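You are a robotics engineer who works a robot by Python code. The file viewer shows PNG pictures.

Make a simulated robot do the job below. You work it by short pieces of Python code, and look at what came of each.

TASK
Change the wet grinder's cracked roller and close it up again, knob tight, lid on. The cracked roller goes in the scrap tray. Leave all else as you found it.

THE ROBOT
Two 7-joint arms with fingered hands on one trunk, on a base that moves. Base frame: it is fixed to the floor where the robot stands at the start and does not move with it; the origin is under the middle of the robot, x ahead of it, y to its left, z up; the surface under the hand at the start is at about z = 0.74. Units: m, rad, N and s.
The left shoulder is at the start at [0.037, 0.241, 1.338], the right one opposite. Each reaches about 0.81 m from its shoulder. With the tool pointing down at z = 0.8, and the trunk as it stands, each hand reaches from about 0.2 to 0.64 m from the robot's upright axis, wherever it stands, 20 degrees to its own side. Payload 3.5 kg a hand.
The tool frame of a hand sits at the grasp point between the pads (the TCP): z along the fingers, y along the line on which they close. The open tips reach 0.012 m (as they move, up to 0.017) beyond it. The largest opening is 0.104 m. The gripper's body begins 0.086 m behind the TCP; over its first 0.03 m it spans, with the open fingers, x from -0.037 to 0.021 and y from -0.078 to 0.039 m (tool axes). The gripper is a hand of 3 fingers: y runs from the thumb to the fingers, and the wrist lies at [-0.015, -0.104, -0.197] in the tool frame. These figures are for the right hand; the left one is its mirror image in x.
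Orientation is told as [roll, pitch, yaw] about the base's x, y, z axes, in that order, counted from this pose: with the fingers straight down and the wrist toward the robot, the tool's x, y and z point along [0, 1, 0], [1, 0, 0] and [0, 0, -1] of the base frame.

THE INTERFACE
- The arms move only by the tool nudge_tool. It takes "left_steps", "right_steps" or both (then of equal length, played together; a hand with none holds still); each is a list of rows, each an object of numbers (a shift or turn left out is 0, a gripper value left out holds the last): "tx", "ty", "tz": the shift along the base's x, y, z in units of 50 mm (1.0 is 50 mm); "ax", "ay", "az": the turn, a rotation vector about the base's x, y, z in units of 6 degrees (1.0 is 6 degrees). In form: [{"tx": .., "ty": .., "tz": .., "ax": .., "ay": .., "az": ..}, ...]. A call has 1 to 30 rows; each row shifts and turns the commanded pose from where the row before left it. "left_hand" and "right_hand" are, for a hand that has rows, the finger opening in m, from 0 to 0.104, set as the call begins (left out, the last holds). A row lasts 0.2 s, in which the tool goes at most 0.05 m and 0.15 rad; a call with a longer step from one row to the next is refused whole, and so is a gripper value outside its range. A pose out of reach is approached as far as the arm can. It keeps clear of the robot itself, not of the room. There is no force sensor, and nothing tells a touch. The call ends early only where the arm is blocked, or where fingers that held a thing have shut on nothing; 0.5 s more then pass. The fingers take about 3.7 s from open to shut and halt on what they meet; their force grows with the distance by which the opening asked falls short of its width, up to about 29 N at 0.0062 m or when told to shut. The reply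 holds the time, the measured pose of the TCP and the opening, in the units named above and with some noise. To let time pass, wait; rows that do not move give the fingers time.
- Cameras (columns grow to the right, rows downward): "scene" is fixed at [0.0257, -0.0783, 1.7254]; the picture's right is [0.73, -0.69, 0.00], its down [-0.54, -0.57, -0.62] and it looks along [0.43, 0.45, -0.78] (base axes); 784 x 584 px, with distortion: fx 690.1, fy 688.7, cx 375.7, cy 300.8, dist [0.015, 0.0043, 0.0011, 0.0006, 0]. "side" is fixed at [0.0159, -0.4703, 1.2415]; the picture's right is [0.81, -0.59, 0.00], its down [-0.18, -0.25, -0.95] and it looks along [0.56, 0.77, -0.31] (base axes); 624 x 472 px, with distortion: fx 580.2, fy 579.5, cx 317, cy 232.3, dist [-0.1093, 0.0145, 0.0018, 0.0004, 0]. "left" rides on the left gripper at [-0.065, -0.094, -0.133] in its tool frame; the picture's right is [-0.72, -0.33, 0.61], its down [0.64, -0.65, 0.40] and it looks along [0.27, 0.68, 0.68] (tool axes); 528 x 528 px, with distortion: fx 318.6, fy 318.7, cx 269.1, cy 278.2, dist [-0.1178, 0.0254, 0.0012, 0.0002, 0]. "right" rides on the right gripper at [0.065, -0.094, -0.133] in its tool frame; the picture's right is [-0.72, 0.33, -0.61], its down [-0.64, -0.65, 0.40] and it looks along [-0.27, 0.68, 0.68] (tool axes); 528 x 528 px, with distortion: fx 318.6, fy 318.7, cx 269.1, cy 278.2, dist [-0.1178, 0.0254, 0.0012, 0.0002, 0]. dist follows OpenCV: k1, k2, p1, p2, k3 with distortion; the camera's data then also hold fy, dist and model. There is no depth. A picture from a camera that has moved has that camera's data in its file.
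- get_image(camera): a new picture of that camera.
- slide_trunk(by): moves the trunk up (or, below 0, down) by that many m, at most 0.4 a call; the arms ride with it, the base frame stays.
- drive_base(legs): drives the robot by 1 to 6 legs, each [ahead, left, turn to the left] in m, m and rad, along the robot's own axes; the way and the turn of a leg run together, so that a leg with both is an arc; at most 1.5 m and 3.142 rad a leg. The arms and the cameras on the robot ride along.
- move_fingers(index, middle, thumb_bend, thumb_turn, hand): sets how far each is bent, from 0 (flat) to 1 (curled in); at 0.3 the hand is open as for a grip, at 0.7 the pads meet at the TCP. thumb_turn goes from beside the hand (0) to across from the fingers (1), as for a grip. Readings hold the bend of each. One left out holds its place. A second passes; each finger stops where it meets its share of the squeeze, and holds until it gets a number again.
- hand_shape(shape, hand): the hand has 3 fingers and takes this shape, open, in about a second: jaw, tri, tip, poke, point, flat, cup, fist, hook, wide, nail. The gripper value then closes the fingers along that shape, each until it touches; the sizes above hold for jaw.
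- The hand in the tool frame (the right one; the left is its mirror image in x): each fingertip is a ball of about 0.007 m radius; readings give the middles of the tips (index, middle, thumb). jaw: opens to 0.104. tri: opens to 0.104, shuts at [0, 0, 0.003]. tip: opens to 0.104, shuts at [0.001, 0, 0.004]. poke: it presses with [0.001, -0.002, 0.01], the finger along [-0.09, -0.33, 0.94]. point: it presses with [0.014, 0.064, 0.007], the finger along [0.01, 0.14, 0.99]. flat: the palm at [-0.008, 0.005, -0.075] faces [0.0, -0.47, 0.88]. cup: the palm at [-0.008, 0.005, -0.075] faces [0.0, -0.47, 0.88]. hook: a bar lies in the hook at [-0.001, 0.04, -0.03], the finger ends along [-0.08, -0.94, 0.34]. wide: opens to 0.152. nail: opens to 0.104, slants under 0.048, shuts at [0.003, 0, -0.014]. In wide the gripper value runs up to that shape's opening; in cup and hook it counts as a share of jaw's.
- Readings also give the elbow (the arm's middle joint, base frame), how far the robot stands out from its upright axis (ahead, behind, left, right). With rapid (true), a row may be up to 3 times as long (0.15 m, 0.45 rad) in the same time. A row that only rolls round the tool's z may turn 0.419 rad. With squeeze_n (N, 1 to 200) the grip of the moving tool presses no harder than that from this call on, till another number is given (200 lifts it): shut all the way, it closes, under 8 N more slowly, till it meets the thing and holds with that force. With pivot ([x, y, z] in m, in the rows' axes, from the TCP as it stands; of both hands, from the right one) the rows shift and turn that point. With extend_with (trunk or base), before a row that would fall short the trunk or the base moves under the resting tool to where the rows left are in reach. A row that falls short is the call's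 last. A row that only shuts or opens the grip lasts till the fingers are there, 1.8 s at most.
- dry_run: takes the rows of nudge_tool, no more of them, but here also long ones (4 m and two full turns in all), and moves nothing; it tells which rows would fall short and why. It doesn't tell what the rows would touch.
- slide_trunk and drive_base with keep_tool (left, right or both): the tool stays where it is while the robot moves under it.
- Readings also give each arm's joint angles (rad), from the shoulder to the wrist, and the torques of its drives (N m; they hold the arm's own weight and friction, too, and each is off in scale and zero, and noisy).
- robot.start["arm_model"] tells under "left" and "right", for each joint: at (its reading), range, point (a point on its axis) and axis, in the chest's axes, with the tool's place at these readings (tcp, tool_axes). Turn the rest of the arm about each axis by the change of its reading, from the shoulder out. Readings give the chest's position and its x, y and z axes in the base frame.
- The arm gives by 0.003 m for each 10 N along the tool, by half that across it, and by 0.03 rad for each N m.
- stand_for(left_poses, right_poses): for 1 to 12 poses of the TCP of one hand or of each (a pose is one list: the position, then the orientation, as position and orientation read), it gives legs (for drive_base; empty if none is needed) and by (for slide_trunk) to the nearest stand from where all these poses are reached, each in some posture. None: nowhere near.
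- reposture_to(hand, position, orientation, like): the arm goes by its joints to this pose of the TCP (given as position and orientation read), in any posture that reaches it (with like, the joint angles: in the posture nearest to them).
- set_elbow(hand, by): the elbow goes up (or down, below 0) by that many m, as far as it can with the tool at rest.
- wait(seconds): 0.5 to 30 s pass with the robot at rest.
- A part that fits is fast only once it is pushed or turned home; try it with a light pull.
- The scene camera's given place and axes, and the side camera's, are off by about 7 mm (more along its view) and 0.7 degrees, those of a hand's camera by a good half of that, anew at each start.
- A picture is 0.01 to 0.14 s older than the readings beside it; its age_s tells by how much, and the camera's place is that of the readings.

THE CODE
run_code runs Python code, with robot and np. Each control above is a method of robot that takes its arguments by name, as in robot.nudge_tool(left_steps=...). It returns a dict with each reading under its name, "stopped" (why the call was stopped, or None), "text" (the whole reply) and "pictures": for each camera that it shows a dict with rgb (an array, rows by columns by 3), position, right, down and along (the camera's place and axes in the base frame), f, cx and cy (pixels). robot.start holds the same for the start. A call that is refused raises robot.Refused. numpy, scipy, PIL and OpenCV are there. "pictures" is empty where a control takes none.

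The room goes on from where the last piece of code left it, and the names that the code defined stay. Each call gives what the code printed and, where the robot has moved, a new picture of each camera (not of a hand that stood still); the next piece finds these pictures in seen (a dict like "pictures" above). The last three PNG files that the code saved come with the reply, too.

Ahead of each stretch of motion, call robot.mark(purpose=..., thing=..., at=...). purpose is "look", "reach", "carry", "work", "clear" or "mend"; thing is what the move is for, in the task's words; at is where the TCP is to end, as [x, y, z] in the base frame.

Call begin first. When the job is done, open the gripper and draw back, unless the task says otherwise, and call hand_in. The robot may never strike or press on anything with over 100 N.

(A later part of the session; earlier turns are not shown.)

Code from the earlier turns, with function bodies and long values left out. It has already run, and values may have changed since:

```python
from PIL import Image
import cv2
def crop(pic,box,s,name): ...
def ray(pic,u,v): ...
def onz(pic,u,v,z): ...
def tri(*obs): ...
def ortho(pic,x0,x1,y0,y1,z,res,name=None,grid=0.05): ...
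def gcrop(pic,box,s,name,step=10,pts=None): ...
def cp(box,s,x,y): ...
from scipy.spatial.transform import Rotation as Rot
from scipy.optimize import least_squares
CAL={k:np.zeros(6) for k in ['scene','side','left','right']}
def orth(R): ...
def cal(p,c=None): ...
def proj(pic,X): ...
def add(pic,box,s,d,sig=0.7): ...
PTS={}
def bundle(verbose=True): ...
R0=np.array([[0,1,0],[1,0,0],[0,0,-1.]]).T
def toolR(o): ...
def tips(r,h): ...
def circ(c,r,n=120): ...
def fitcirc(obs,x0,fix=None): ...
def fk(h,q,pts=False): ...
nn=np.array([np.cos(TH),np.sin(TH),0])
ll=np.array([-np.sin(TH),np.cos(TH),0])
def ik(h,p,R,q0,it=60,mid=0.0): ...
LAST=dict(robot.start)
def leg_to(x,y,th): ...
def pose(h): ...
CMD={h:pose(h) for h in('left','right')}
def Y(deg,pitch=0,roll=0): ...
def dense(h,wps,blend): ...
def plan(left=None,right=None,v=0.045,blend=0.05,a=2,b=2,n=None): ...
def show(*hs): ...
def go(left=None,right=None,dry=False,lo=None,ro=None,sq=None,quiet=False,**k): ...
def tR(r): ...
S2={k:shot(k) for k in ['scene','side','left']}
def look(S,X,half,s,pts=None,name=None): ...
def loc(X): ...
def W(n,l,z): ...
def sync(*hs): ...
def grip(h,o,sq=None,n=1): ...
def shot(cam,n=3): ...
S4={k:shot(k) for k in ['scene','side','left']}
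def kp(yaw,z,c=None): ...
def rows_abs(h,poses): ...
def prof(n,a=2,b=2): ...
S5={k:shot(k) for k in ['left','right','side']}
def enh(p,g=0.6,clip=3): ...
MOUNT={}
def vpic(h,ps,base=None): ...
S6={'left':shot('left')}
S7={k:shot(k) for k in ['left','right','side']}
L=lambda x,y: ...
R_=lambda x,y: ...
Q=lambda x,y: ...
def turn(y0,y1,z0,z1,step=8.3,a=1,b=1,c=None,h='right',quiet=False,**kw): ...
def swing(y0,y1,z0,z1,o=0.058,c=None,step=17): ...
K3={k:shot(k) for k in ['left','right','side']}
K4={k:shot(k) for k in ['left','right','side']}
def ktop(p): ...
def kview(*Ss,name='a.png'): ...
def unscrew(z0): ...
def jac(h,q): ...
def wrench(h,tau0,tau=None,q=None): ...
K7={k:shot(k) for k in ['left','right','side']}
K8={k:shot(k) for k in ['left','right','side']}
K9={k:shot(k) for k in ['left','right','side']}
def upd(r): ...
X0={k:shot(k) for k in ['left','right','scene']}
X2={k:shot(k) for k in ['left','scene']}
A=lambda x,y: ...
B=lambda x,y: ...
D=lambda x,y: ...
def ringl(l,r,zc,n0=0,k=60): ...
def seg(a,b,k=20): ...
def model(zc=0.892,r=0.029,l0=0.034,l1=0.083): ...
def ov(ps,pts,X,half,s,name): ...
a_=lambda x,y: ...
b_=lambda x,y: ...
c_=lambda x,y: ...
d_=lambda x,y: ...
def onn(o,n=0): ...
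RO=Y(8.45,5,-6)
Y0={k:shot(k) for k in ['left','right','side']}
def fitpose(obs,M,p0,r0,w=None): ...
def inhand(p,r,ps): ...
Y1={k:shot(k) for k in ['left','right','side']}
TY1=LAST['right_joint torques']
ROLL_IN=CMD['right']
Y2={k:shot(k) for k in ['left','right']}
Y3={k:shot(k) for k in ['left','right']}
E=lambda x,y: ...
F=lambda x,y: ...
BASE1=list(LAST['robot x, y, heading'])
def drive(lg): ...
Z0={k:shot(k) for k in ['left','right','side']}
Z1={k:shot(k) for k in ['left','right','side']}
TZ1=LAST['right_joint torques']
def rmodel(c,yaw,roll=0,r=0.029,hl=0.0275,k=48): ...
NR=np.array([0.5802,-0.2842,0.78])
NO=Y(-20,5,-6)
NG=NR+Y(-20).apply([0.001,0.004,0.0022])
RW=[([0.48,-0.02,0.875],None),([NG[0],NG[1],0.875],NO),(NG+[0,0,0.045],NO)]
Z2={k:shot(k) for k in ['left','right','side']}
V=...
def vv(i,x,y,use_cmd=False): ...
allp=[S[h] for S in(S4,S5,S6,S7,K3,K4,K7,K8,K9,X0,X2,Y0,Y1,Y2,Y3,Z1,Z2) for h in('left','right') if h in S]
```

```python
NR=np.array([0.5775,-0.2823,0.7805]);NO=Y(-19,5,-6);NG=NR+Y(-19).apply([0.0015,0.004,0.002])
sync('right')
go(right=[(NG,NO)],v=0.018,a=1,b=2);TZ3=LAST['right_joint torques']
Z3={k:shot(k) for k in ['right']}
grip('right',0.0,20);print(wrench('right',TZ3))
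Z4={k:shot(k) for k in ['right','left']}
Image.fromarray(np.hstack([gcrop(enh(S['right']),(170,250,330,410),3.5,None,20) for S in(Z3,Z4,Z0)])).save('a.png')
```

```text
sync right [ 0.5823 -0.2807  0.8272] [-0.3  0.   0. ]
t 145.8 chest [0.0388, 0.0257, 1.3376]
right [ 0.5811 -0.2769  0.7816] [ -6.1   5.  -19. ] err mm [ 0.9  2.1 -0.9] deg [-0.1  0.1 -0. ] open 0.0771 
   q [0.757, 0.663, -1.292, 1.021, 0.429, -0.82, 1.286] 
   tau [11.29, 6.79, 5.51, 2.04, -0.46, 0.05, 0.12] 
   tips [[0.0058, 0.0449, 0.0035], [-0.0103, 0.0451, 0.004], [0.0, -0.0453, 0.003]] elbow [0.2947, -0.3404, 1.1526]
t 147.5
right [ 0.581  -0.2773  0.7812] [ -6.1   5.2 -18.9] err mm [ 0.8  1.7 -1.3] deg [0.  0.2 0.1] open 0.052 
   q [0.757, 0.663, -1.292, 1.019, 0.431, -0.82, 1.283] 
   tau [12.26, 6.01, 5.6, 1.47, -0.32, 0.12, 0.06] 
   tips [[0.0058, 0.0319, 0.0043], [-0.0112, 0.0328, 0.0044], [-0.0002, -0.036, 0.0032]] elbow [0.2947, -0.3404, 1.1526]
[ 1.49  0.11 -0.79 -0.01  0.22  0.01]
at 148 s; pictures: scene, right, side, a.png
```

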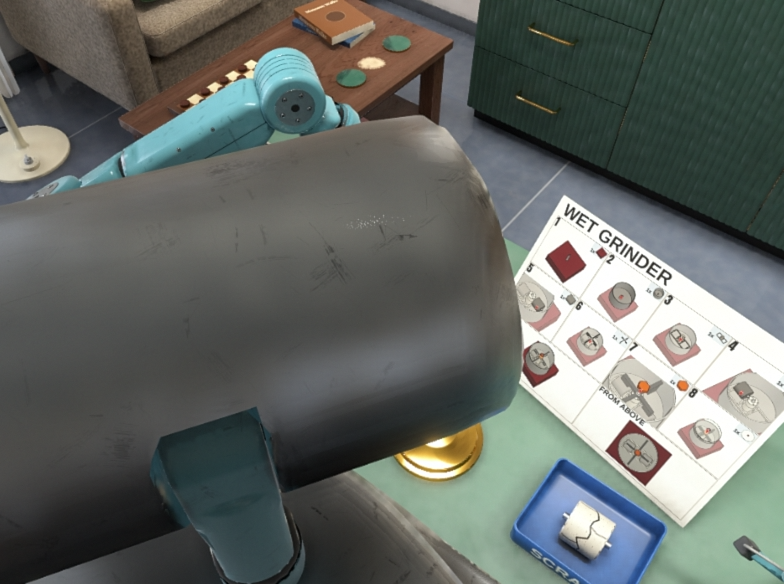

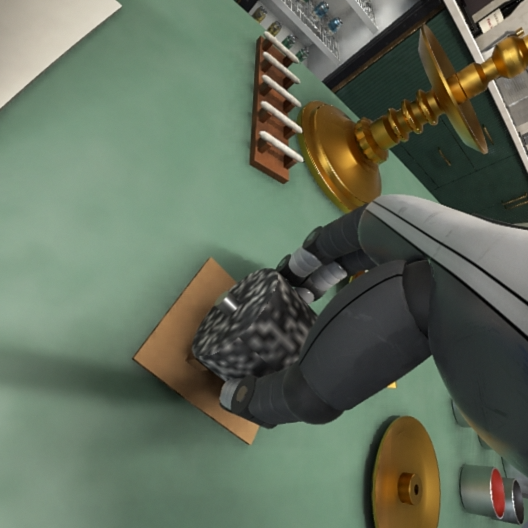

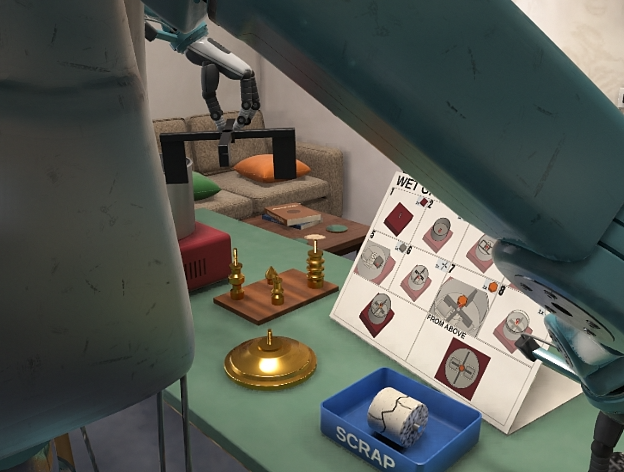

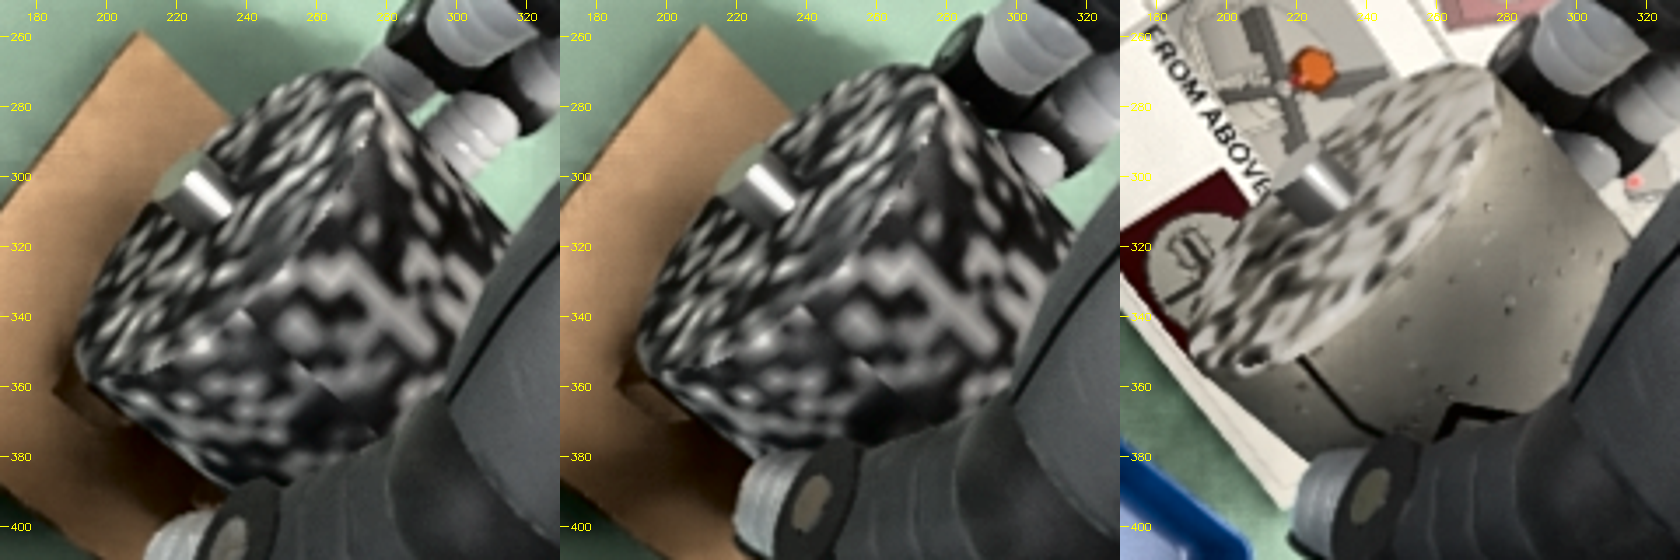

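```python
robot.mark(purpose='carry',thing='new roller',at=list(map(float,ROLL_IN[0])))
go(right=[(NG+[0,0,0.08],None),([0.503,0.039,1.065],Y(9.3,5,-6))],blend=0.04,v=0.04,a=3,b=2)
Z5={k:shot(k) for k in ['right','side','left']}
assert 0.046<LAST['right_opening']<0.056
drive(leg_to(*BASE1))
Z6={k:shot(k) for k in ['right','side','left','scene']}
Image.fromarray(np.hstack([gcrop(enh(S['right']),(170,250,330,410),3.5,None,20) for S in(Z5,Z6,Z0)])).save('a.png')
Image.fromarray(np.vstack([np.hstack([gcrop(S['side'],(350,150,440,230),5,None,20),gcrop(S['left'],(345,5,435,85),5,None,20)]) for S in(Z0,Z5)])).save('b.png')
```

```text
t 151.0 chest [0.0392, 0.0257, 1.3374]
right [0.5039 0.0385 1.0668] [-6.4  4.8  9.4] err mm [ 0.9 -0.5  1.8] deg [-0.3 -0.2  0.1] open 0.0501 
   q [1.178, 0.353, -1.269, 1.815, 0.621, -1.733, 1.203] 
   tau [15.83, -0.58, 10.11, 3.45, -0.85, 0.1, 0.11] 
   tips [[0.0071, 0.0315, 0.0049], [-0.0112, 0.0328, 0.0044], [-0.0013, -0.0353, 0.0027]] elbow [0.3762, -0.2394, 1.2213]
t 155.0 [0.025  0.0209 0.165 ] [-0.0715  0.6303  0.142 ]
sync left [0.361  0.957  1.1107] [-0.4 -3.1 -0.4]
sync right [0.4073 0.6329 1.0666] [ 0.5 -4.5  1.6]
left [0.3617 0.9568 1.1112] [  0.2   0.1 -35.5] err mm [ 0.7 -0.2  0.5] deg [ 0.2 -0.1  0.1] open 0.0071 
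   q [0.761, 0.916, -0.51, 1.873, 1.264, -1.349, -0.15] 
   tau [9.28, 4.84, 5.29, 1.75, 0.13, 0.75, -0.18] 
   tips [[-0.0044, 0.0109, 0.0025], [0.0111, 0.0114, 0.0029], [0.0001, -0.0115, 0.003]] elbow [0.0392, 1.1213, 1.2073]
right [0.4074 0.6335 1.0662] [-6.3  4.9  8.1] err mm [ 0.1  0.6 -0.4] deg [-0.3 -0.1  0.2] open 0.0503 
   q [1.178, 0.353, -1.269, 1.815, 0.621, -1.733, 1.203] 
   tau [15.45, -1.13, 9.9, 3.12, -0.95, 0.21, 0.07] 
   tips [[0.0071, 0.0315, 0.0049], [-0.0112, 0.0328, 0.0044], [0.0009, -0.0364, 0.003]] elbow [0.2726, 0.3573, 1.2196]
at 155 s; pictures: scene, right, left, side, a.png, b.png
```

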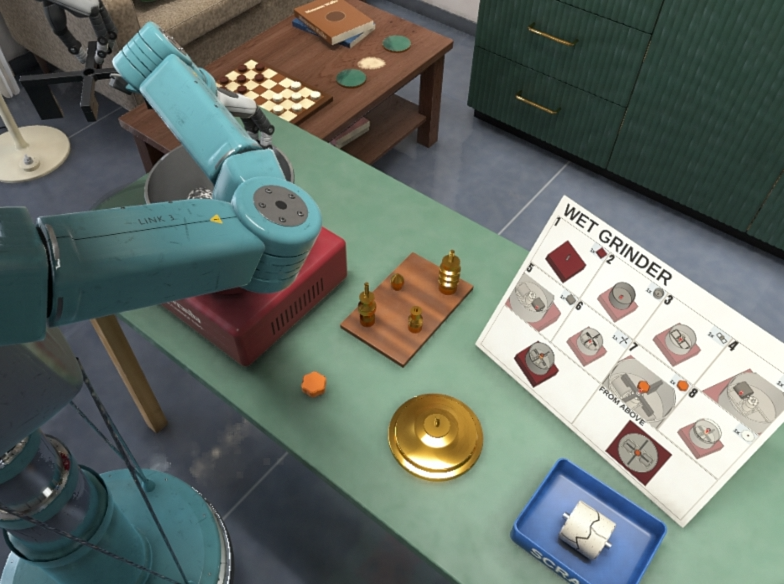

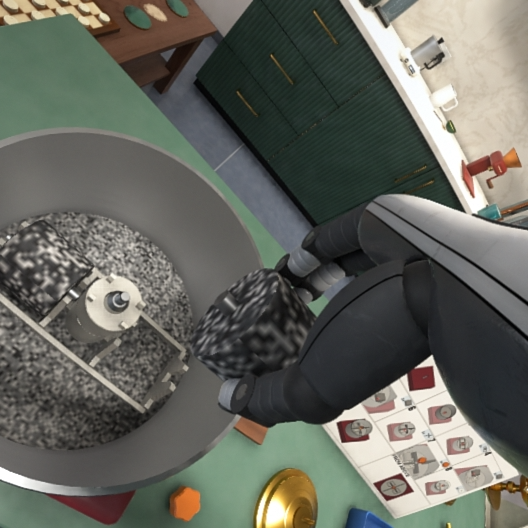

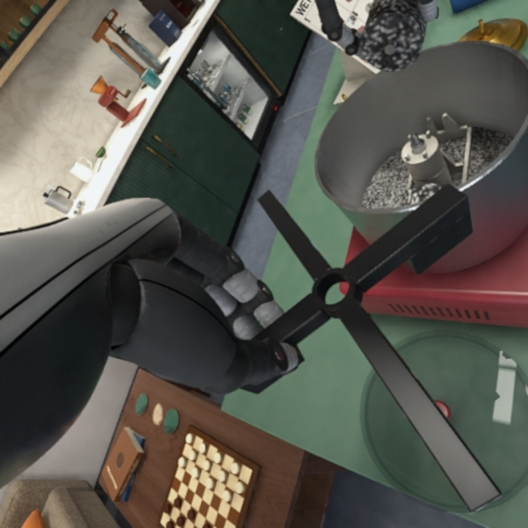

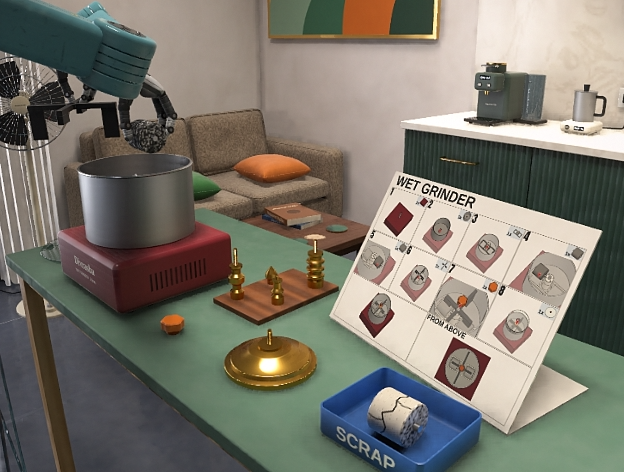

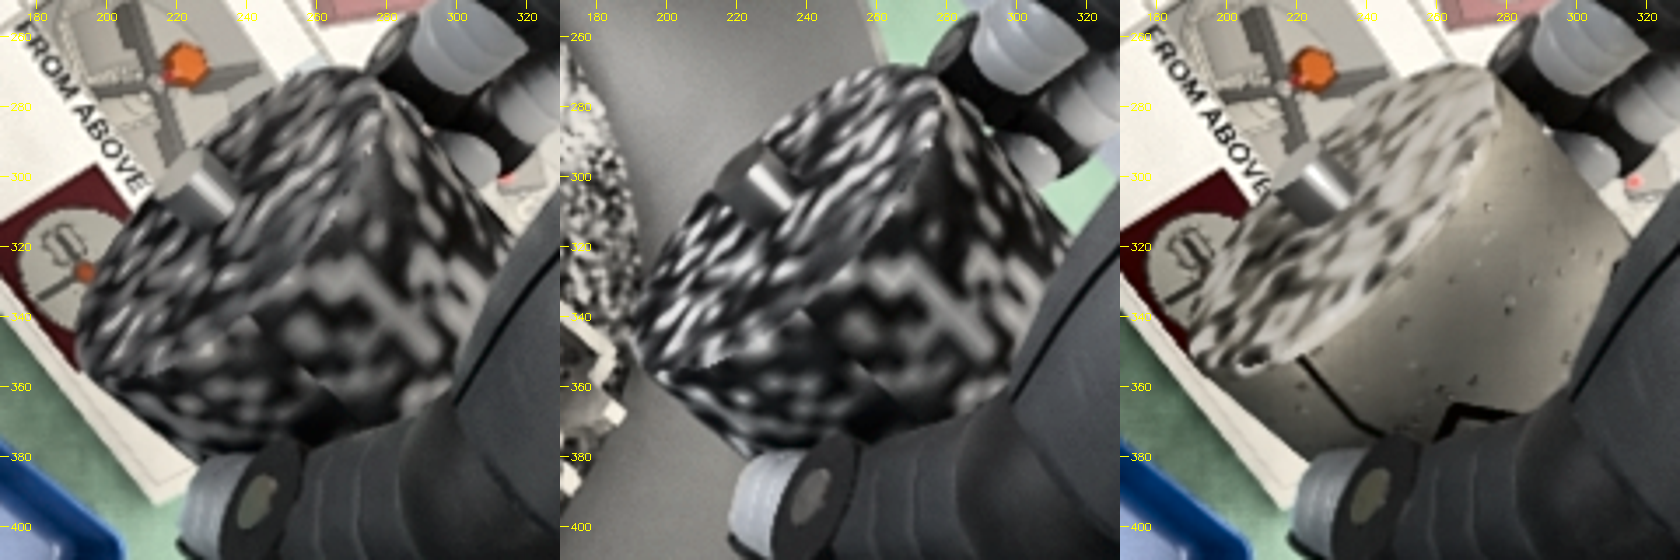

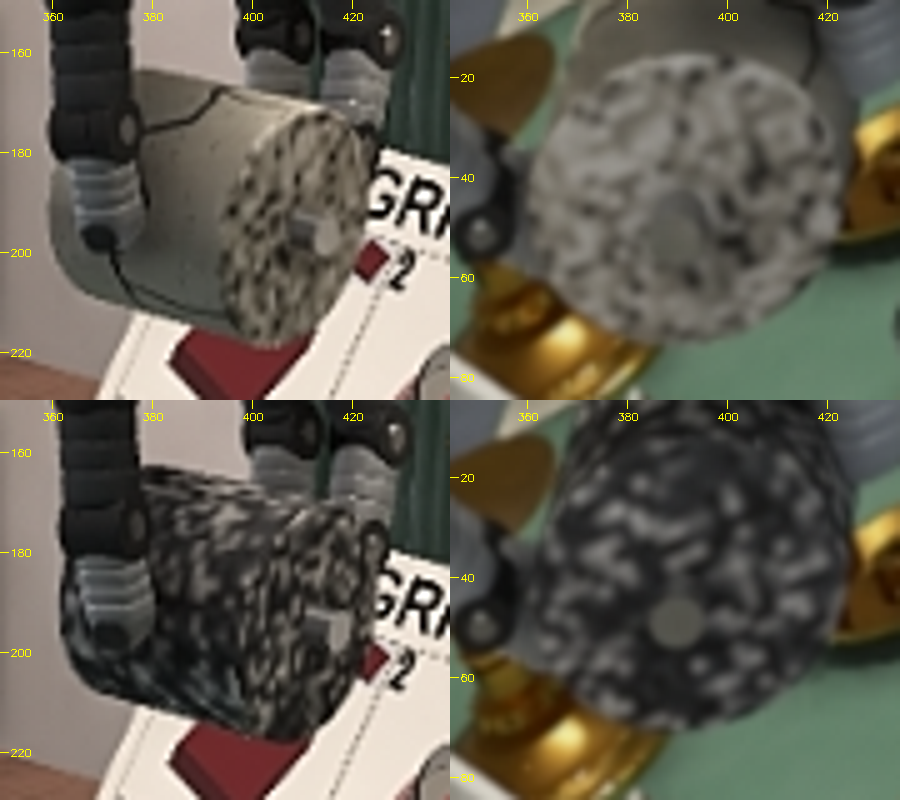

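```python
go(right=[(W(0,-0.0555,1.03),RO),(W(0,-0.0555,0.9646),RO)],v=0.03,a=2,b=2)
Z7={k:shot(k) for k in ['right','left']};TZ7=LAST['right_joint torques']
def relpose(pa,pb,mask_fn,depth_fn,verbose=True):
    # camera pose of picture pb from features of pa put on known surfaces
    ga,gb=[cv2.cvtColor(p['rgb'],cv2.COLOR_RGB2GRAY) for p in(pa,pb)]
    sift=cv2.SIFT_create(contrastThreshold=0.02);ka,da=sift.detectAndCompute(ga,None);kb,db=sift.detectAndCompute(gb,None)
    ms=[m for m,n in cv2.BFMatcher().knnMatch(da,db,k=2) if m.distance<0.7*n.distance]
    return np.array([ka[m.queryIdx].pt for m in ms]),np.array([kb[m.trainIdx].pt for m in ms])
ua,ub=relpose(Y0['right'],Z7['right'],None,None)
for nm,m in dict(floor=(ua[:,0]<150)&(ua[:,1]>360),roller=(ua[:,0]<120)&(ua[:,1]>160)&(ua[:,1]<270),far=(ua[:,0]>300)&(ua[:,1]<200)).items(): print(nm,m.sum(),np.median(ub[m]-ua[m],0))
Image.fromarray(np.hstack([gcrop(enh(S['right']),(90,210,290,430),4,None,20) for S in(Y0,Z7)])).save('a.png')
```

```text
t 157.3 chest [-0.0563, 0.632, 1.3372]
right [0.4098 0.6364 0.9646] [-6.2  5.   8.6] err mm [ 1.3 -1.1  0. ] deg [-0.2 -0.1  0.2] open 0.0503 
   q [1.031, 0.337, -1.382, 1.665, 0.459, -1.511, 1.227] 
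   tau [15.42, -0.99, 9.51, 3.91, -0.87, 0.26, 0.03] 
   tips [[0.0071, 0.0315, 0.0049], [-0.0112, 0.0328, 0.0044], [0.0009, -0.0364, 0.003]] elbow [0.2515, 0.3586, 1.1832]
floor 324 [-5.4697 -1.0673]
roller 141 [-3.1777 -4.4066]
far 61 [-3.4677  1.0043]
at 157 s; pictures: scene, right, side, a.png
```

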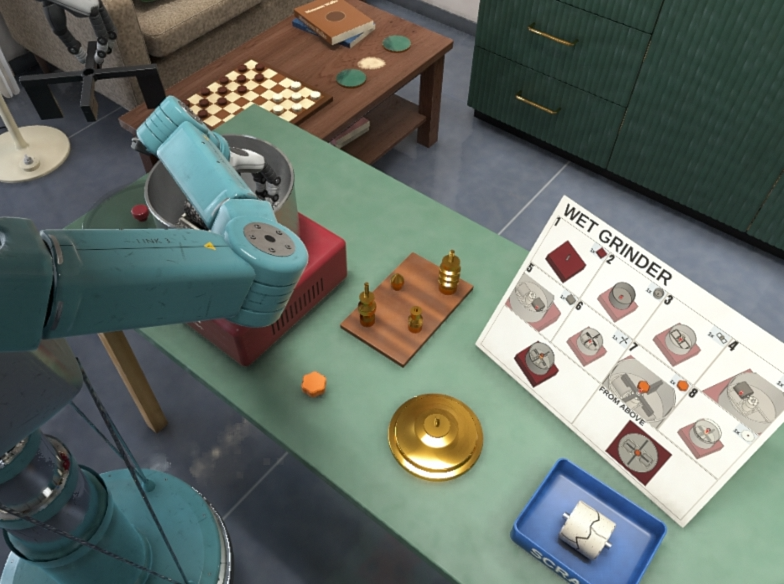

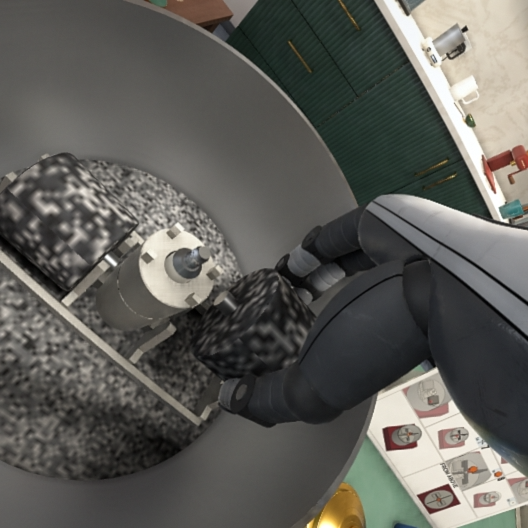

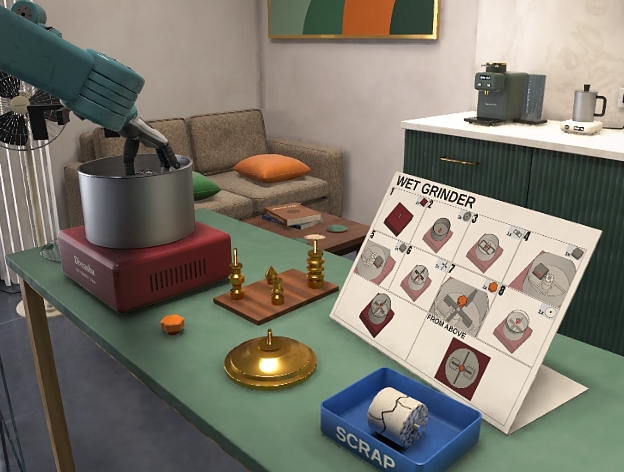

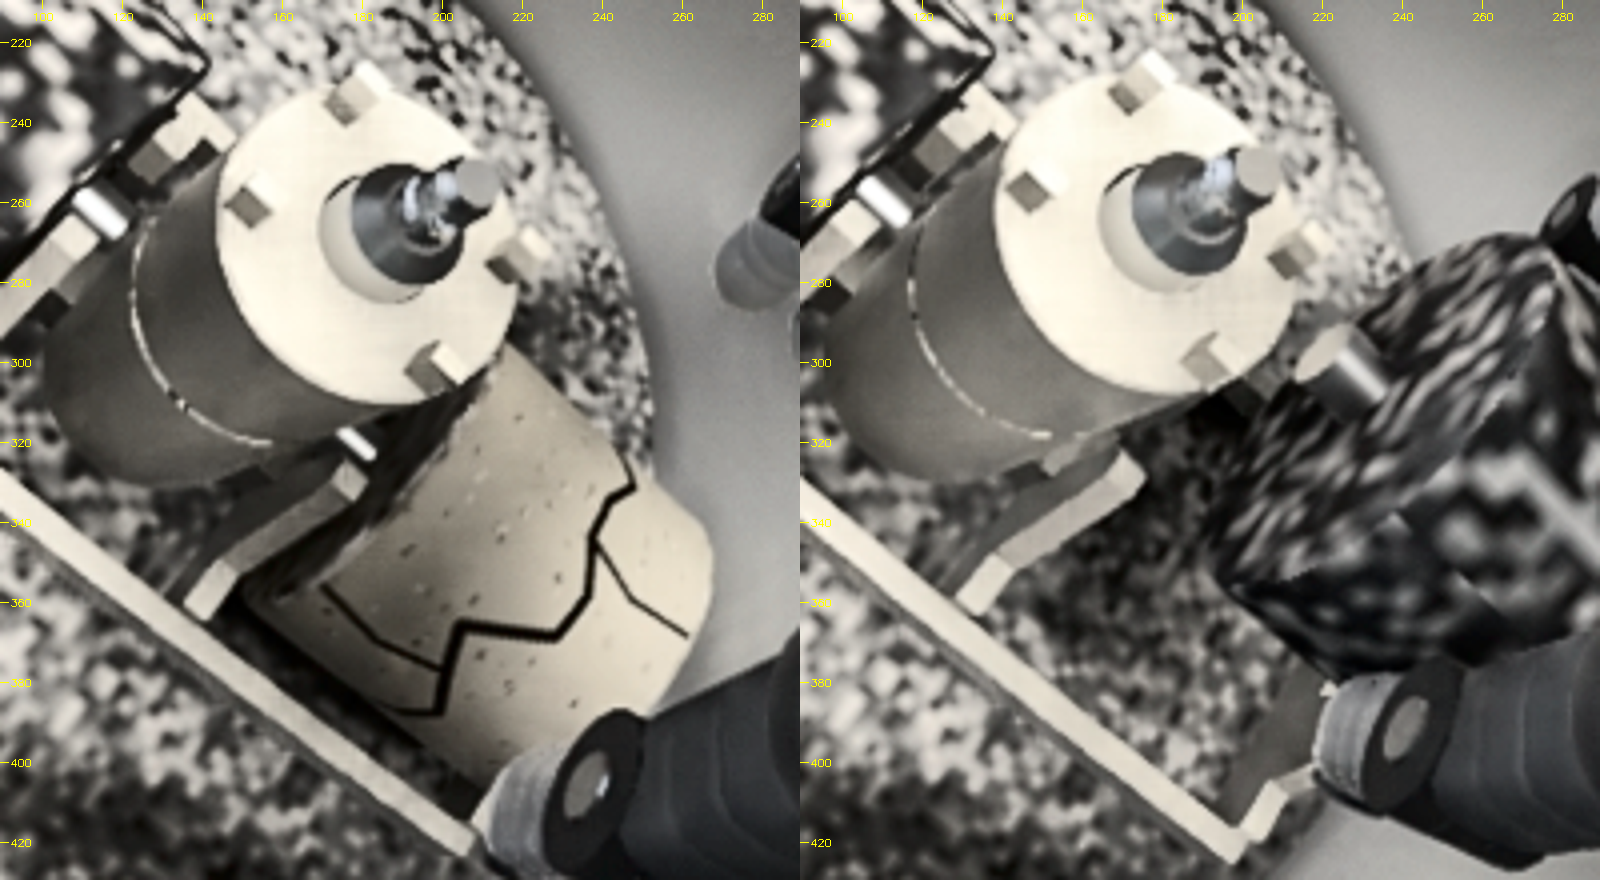

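```python
def surf(pic,uv):
    o,d=ray(pic,*uv);ol=loc(o);dl=np.array([d@nn,d@ll,d[2]])
    inside=dl[2]<0 and np.hypot(*(ol+dl*(0.997-ol[2])/dl[2])[:2])<0.112
    if inside:
        a=dl[0]**2+dl[2]**2;oz=ol[2]-0.898;b=ol[0]*dl[0]+oz*dl[2];D_=b*b-a*(ol[0]**2+oz**2-0.029**2)
        if D_>0:
            t=(-b-np.sqrt(D_))/a;X=ol+t*dl
            return o+t*d if 0.036<X[1]<0.083 else None
        t=(0.869-ol[2])/dl[2];X=ol+t*dl
        return o+t*d if np.hypot(X[0],X[1])<0.105 and (X[0]<-0.042 or X[0]>0.085) else None
    nrm=np.cross(PTS['sTL']-PTS['sBL'],PTS['sBR']-PTS['sBL']);t=(PTS['sBL']-o)@nrm/(d@nrm);X=o+t*d
    if t>0 and -0.11<X[1]<0.3 and 0.75<X[2]<1.0: return X
    if d[0]>0.3 and d[2]>-0.6: return o+d*min((1.92-o[0])/d[0],2.5)
def handmask(h,u):
    x=u[:,0] if h=='right' else 538-u[:,0]
    return (x>185)&(u[:,1]>190)&((x>350)&(u[:,1]<365)|(x<=350)&(u[:,1]>225)&(u[:,1]<445)&(x+u[:,1]>510))|(x>435)&(u[:,1]>190)&(u[:,1]<365+(x-435)*1.3)
def tcp_from_cam(h,pos,Rc):
    c=CAL[h];Rg=Rc@Rot.from_rotvec(c[3:]).as_matrix().T;pg=pos-Rg@c[:3];Rt=Rg@MOUNT[h][1].T
    return pg-Rt@MOUNT[h][0],Rot.from_matrix(orth(Rt@R0.T))
def locate(ref,pb,extra=None):
    h=pb['cam'];ca=cal(vpic(ref['cam'],ref['cmd'],ref));ua,ub=relpose(ref,pb,None,None);m=~handmask(ref['cam'],ua)&~handmask(h,ub)
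    ua,ub=ua[m],ub[m];X=[surf(ca,u) for u in ua];m=np.array([x is not None for x in X]);X=np.array([x for x in X if x is not None]);ub=ub[m]
    cb=cal(pb);Rb=np.array([cb['right'],cb['down'],cb['along']]).T
    m=np.linalg.norm(proj(cb,X)-ub,axis=1)<12;X,ub=X[m],ub[m]
    def mk(x):
        q=dict(cb);q['position']=cb['position']+x[:3];q['right'],q['down'],q['along']=(Rot.from_rotvec(x[3:]).as_matrix()@Rb).T;return q
    s=least_squares(lambda x:(proj(mk(x),X)-ub).ravel(),np.zeros(6),loss='cauchy',f_scale=0.5,x_scale=0.01);q=mk(s.x)
    p,r=tcp_from_cam(h,q['position'],np.array([q['right'],q['down'],q['along']]).T)
    print(len(X),'res %.2f'%np.median(abs(s.fun)),'tcp loc',loc(p),np.round(r.as_euler('xyz',degrees=True),2),'minus cmd',np.round((loc(p)-loc(pb['cmd'][0]))*1e3,1));return q,p,r
LOC=[locate(Y0['right'],S['right']) for S in(Y0,Y1,Y2,Y3,Z6,Z7)]
a=gcrop(enh(Z6['right']),(70,290,210,425),5.6,None,20)
b=ortho(LOC[4][0],0.36,0.46,0.585,0.685,0.912,0.0001323,grid=0.01)[:756]
Image.fromarray(np.hstack([a[:b.shape[0]],b])).save('a.png')
Image.fromarray(np.hstack([gcrop(enh(S['right']),(200,275,255,330),9,None,10) for S in(Y3,Z0,Z7)])).save('b.png')
```

```text
1147 res 0.00 tcp loc [ 0.    -0.055  0.965] [-6.    5.    8.45] minus cmd [ 0. -0. -0.]
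404 res 0.15 tcp loc [ 0.0014 -0.0564  0.9027] [-6.08  4.7   8.4 ] minus cmd [ 0.9 -0.9  2.2]
409 res 0.19 tcp loc [ 0.0014 -0.0562  0.9017] [-6.69  4.7   8.39] minus cmd [ 0.9 -0.7  1.2]
532 res 0.30 tcp loc [ 0.0004 -0.0571  0.9308] [-5.99  4.7   8.48] minus cmd [-0.1 -1.6  0.3]
444 res 0.15 tcp loc [-0.002  -0.0602  1.0675] [-6.44  4.55  7.91] minus cmd [-0.1 -0.3  0.9]
683 res 0.18 tcp loc [ 0.0004 -0.0575  0.9651] [-6.46  4.58  8.38] minus cmd [ 0.4 -2.   0.5]
at 157 s; pictures: a.png, b.png
```

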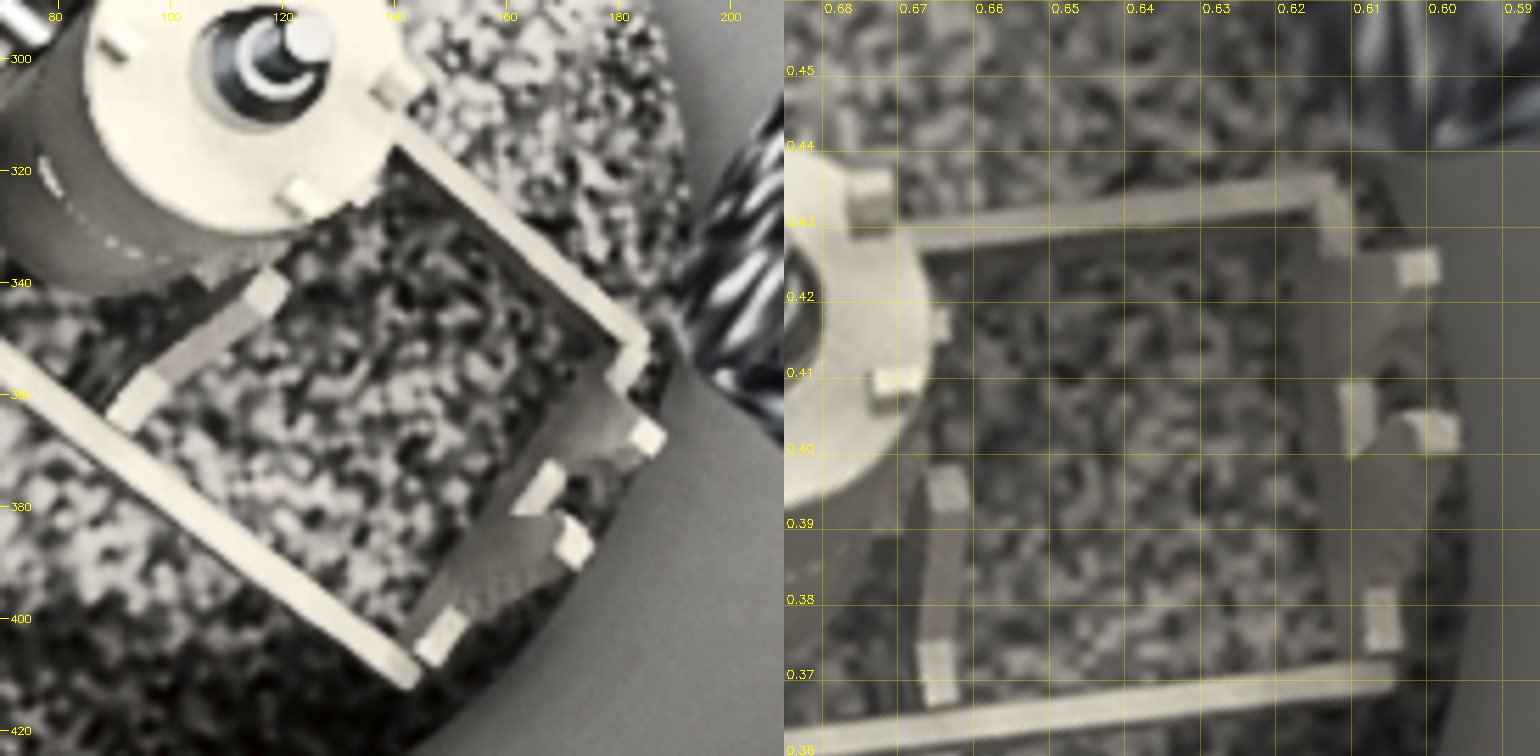

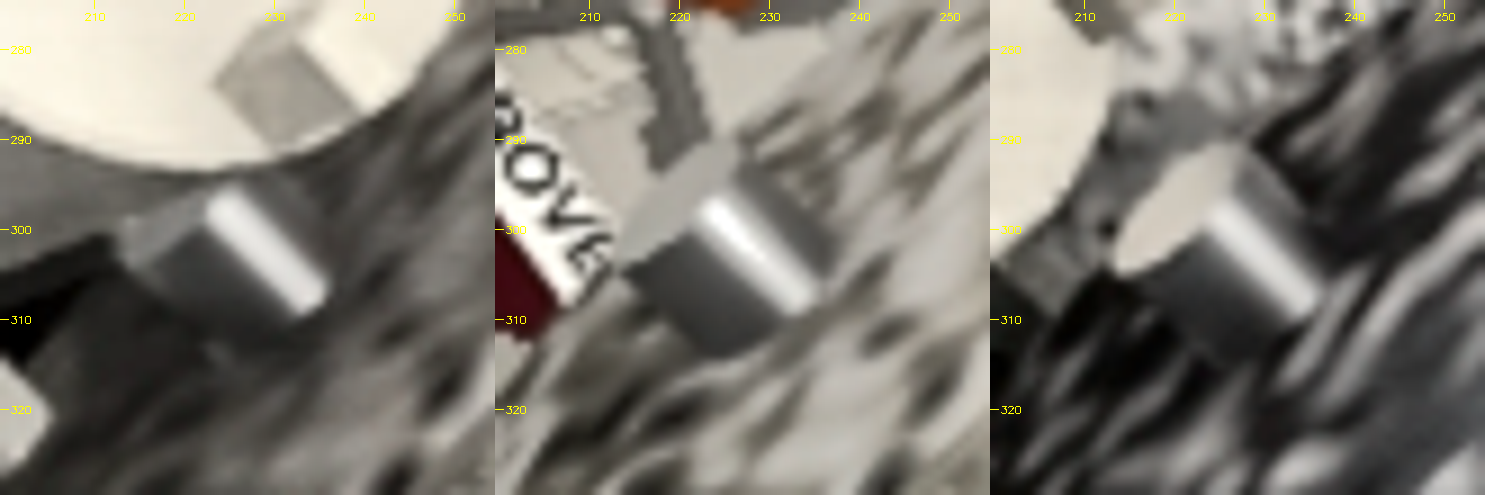

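```python
go(right=[(W(0.0007,-0.0541,0.948),RO),(W(0.0007,-0.0541,0.924),RO)],v=0.011,a=1,b=2,blend=0.005);print(wrench('right',TZ7))
Z8={k:shot(k) for k in ['right','left']};TZ8=LAST['right_joint torques']
locate(Y0['right'],Z8['right'])
Image.fromarray(np.hstack([gcrop(enh(S['right']),(130,230,300,440),4,None,20) for S in(Y3,Z8)])).save('a.png')
```

```text
t 159.0 chest [-0.0563, 0.632, 1.3372]
right [0.4089 0.6382 0.923 ] [-6.2  5.   8.6] err mm [-0.  -0.8 -1. ] deg [-0.2  0.   0.2] open 0.0503 
   q [0.97, 0.311, -1.412, 1.569, 0.394, -1.421, 1.236] 
   tau [14.69, -2.39, 8.67, 4.03, -1.06, 0.2, 0.1] 
   tips [[0.0071, 0.0315, 0.0049], [-0.0112, 0.0328, 0.0044], [0.0009, -0.0364, 0.003]] elbow [0.242, 0.3652, 1.1592]
[-0.77  1.39 -1.36 -0.25 -0.3  -0.18]
505 res 0.29 tcp loc [ 0.0015 -0.0569  0.9246] [-6.44  4.33  8.38] minus cmd [ 0.8 -2.8  0.6]
at 159 s; pictures: scene, right, side, a.png
```

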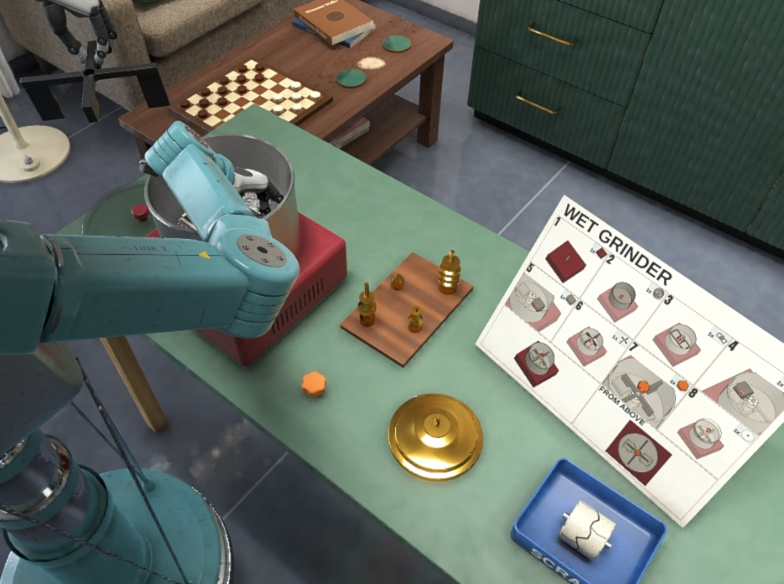

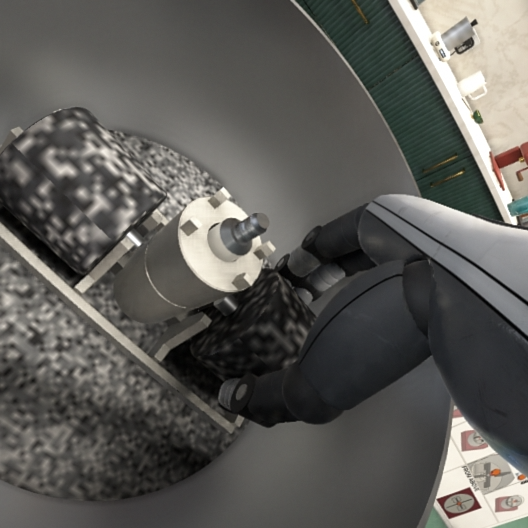

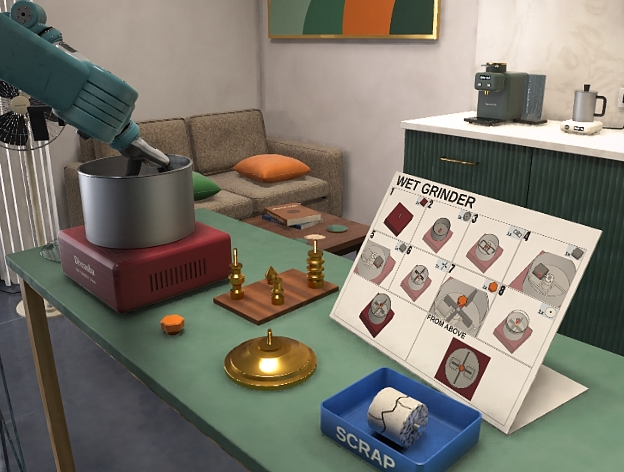

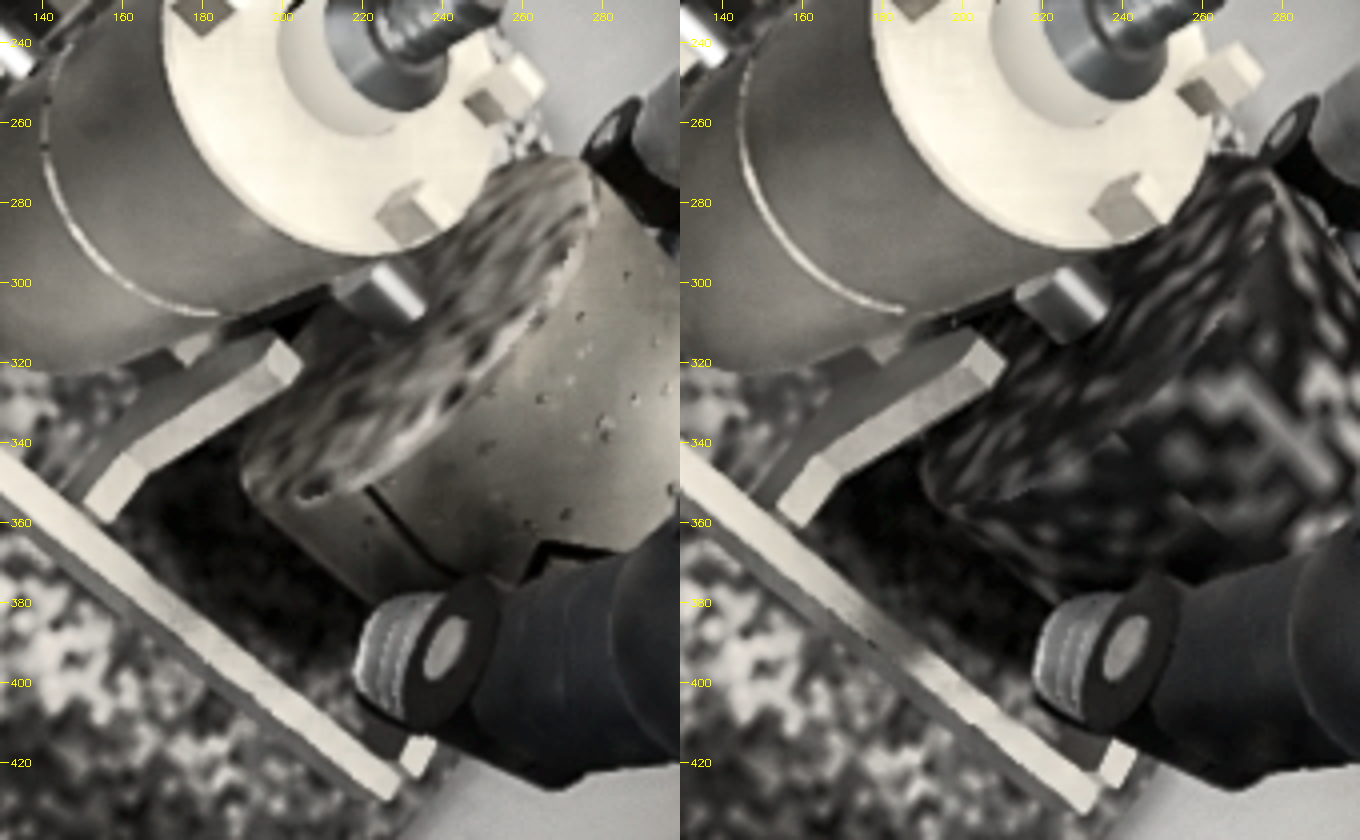

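```python
go(right=[(W(0.0004,-0.0533,0.899),RO)],v=0.008,a=1,b=3);print(wrench('right',TZ8),wrench('right',TY1))
Z9={k:shot(k) for k in ['right','left']}
locate(Y0['right'],Z9['right'])
Image.fromarray(np.hstack([gcrop(enh(S['right']),(130,230,300,440),4,None,20) for S in(Y2,Z9)])).save('a.png')
```

```text
t 160.5 chest [-0.0559, 0.6323, 1.3373]
right [0.4084 0.64   0.8995] [-6.2  5.   8.6] err mm [-0.1  0.3  0.5] deg [-0.2 -0.1  0.2] open 0.0503 
   q [0.935, 0.293, -1.424, 1.508, 0.358, -1.367, 1.241] 
   tau [12.54, -1.72, 6.98, 3.6, -0.64, -0.02, 0.05] 
   tips [[0.0071, 0.0315, 0.0049], [-0.0103, 0.0317, 0.0047], [0.0009, -0.0364, 0.003]] elbow [0.2347, 0.3682, 1.1531]
[-1.33 -0.62 -4.05 -0.   -0.11  0.01] [-1.1  -1.    2.1   0.03 -0.02 -0.04]
417 res 0.20 tcp loc [ 0.0011 -0.0553  0.9019] [-6.87  4.23  8.32] minus cmd [ 0.7 -2.   2.9]
at 161 s; pictures: scene, right, side, a.png
```

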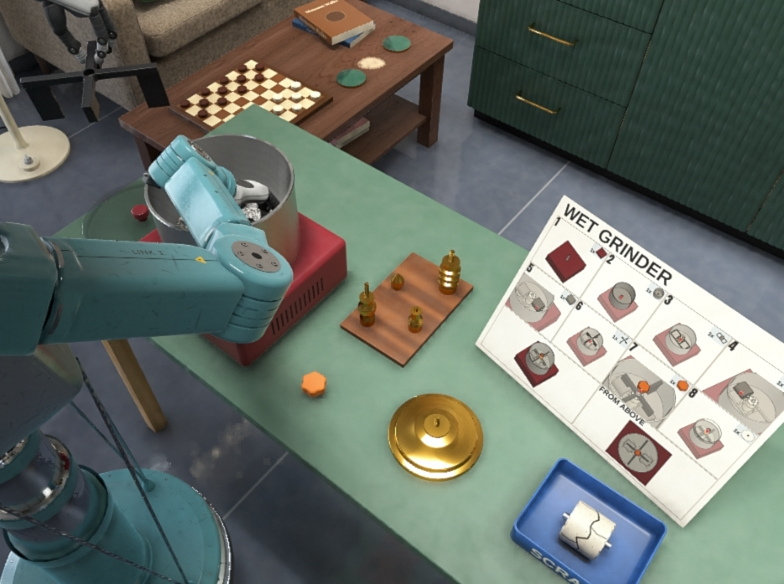

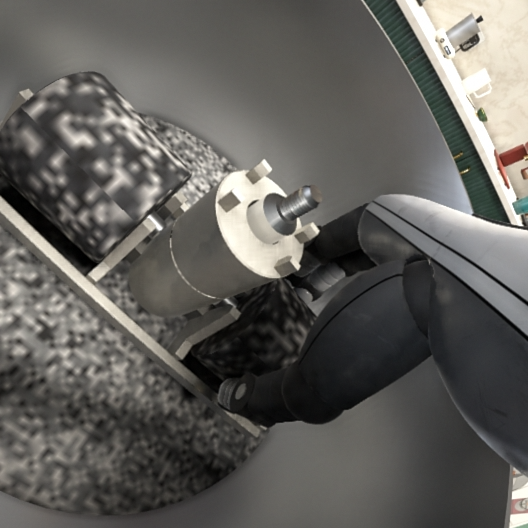

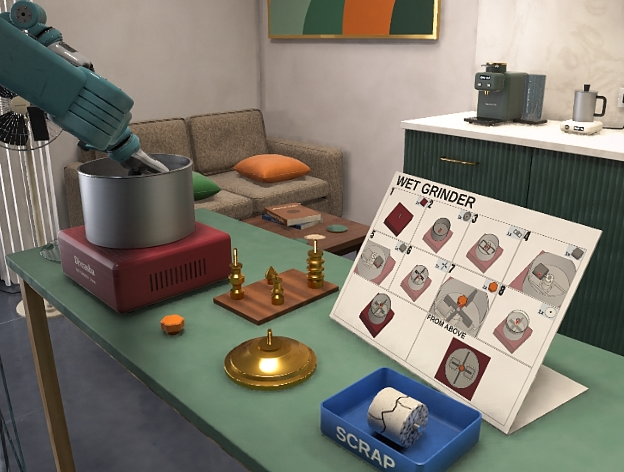

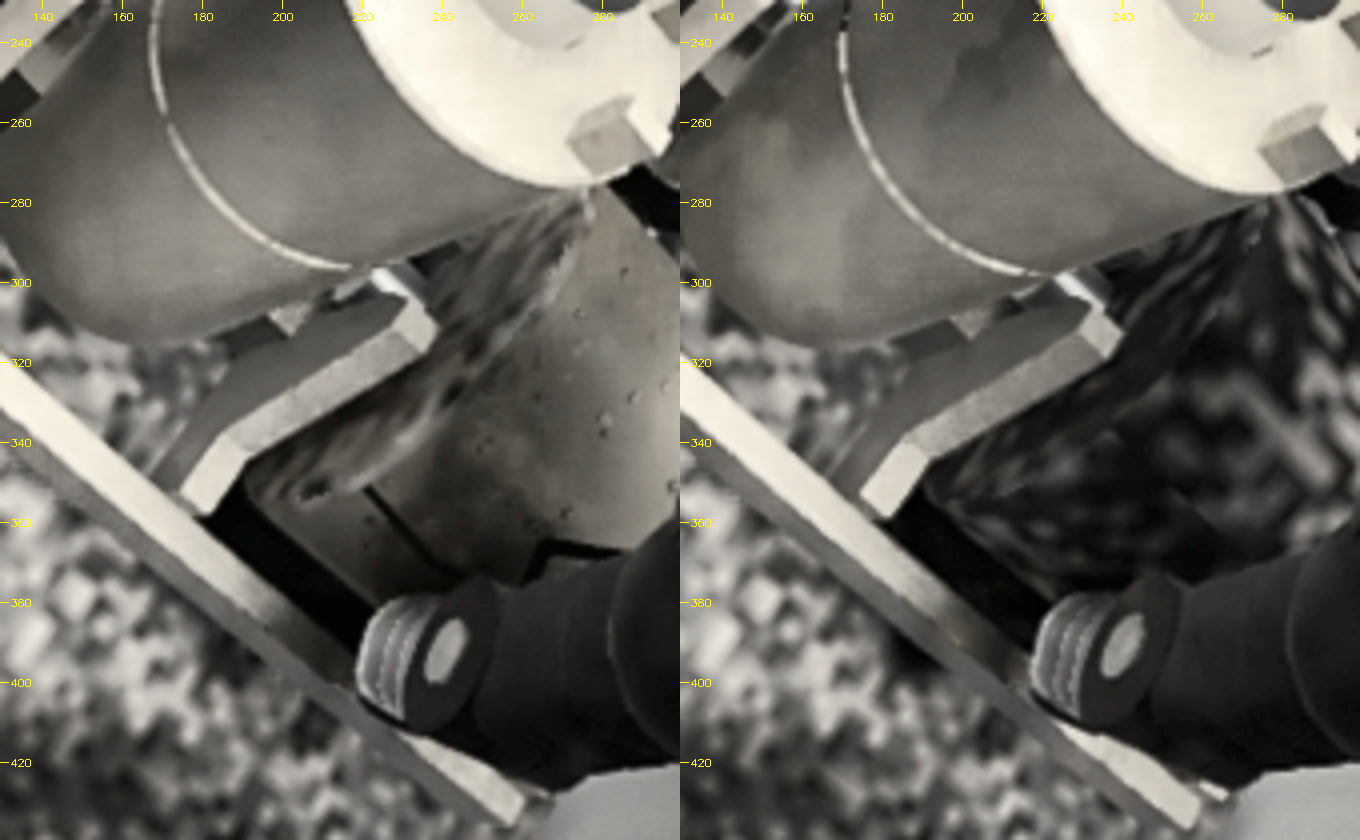

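```python
robot.mark(purpose='clear',thing='new roller',at=list(map(float,W(0,-0.055,1.035))))
grip('right',0.074)
go(right=[(W(0,-0.055,1.035),Y(8.45,2,-2))],v=0.035,a=3,b=1)
N0={k:shot(k) for k in ['right','left','scene','side']}
q,_,_=locate(Y0['right'],N0['right'])
gcrop(enh(N0['right']),(0,190,240,430),4.5,'a.png',20,pts=proj(q,model(0.898,0.029,0.032,0.088)));
gcrop(enh(N0['left']),(190,150,528,528),3,'b.png',20)
Image.fromarray(np.hstack([gcrop(enh(N0['scene']),(10,0,190,140),5,None,20),gcrop(enh(N0['side']),(0,70,140,210),5,None,20)])).save('c.png')
```

```text
t 161.8
right [0.4098 0.6393 0.8998] [-6.4  4.9  8.6] err mm [ 1.3 -0.4  0.8] deg [-0.3 -0.1  0.2] open 0.0762 
   q [0.934, 0.293, -1.426, 1.506, 0.356, -1.363, 1.241] 
   tau [13.03, -0.92, 6.92, 3.48, -0.54, 0.11, 0.06] 
   tips [[0.0059, 0.0441, 0.0042], [-0.0105, 0.0444, 0.004], [0.0001, -0.0458, 0.0027]] elbow [0.2357, 0.3716, 1.151]
t 163.6 chest [-0.0561, 0.6322, 1.3372]
right [0.4083 0.6382 1.0354] [-2.5  1.9  8.5] err mm [-0.1  0.2  0.4] deg [-0.5 -0.1  0.1] open 0.0761 
   q [1.103, 0.391, -1.297, 1.838, 0.525, -1.613, 1.25] 
   tau [13.39, -1.33, 7.76, 2.47, -0.57, 0.12, 0.05] 
   tips [[0.0059, 0.0441, 0.0042], [-0.0105, 0.0444, 0.004], [-0.0006, -0.0445, 0.0029]] elbow [0.2639, 0.3435, 1.1984]
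520 res 0.14 tcp loc [ 0.001  -0.0553  1.0376] [-2.71  2.09  8.45] minus cmd [ 1.  -0.3  2.6]
at 164 s; pictures: scene, right, side, a.png, b.png, c.png
```

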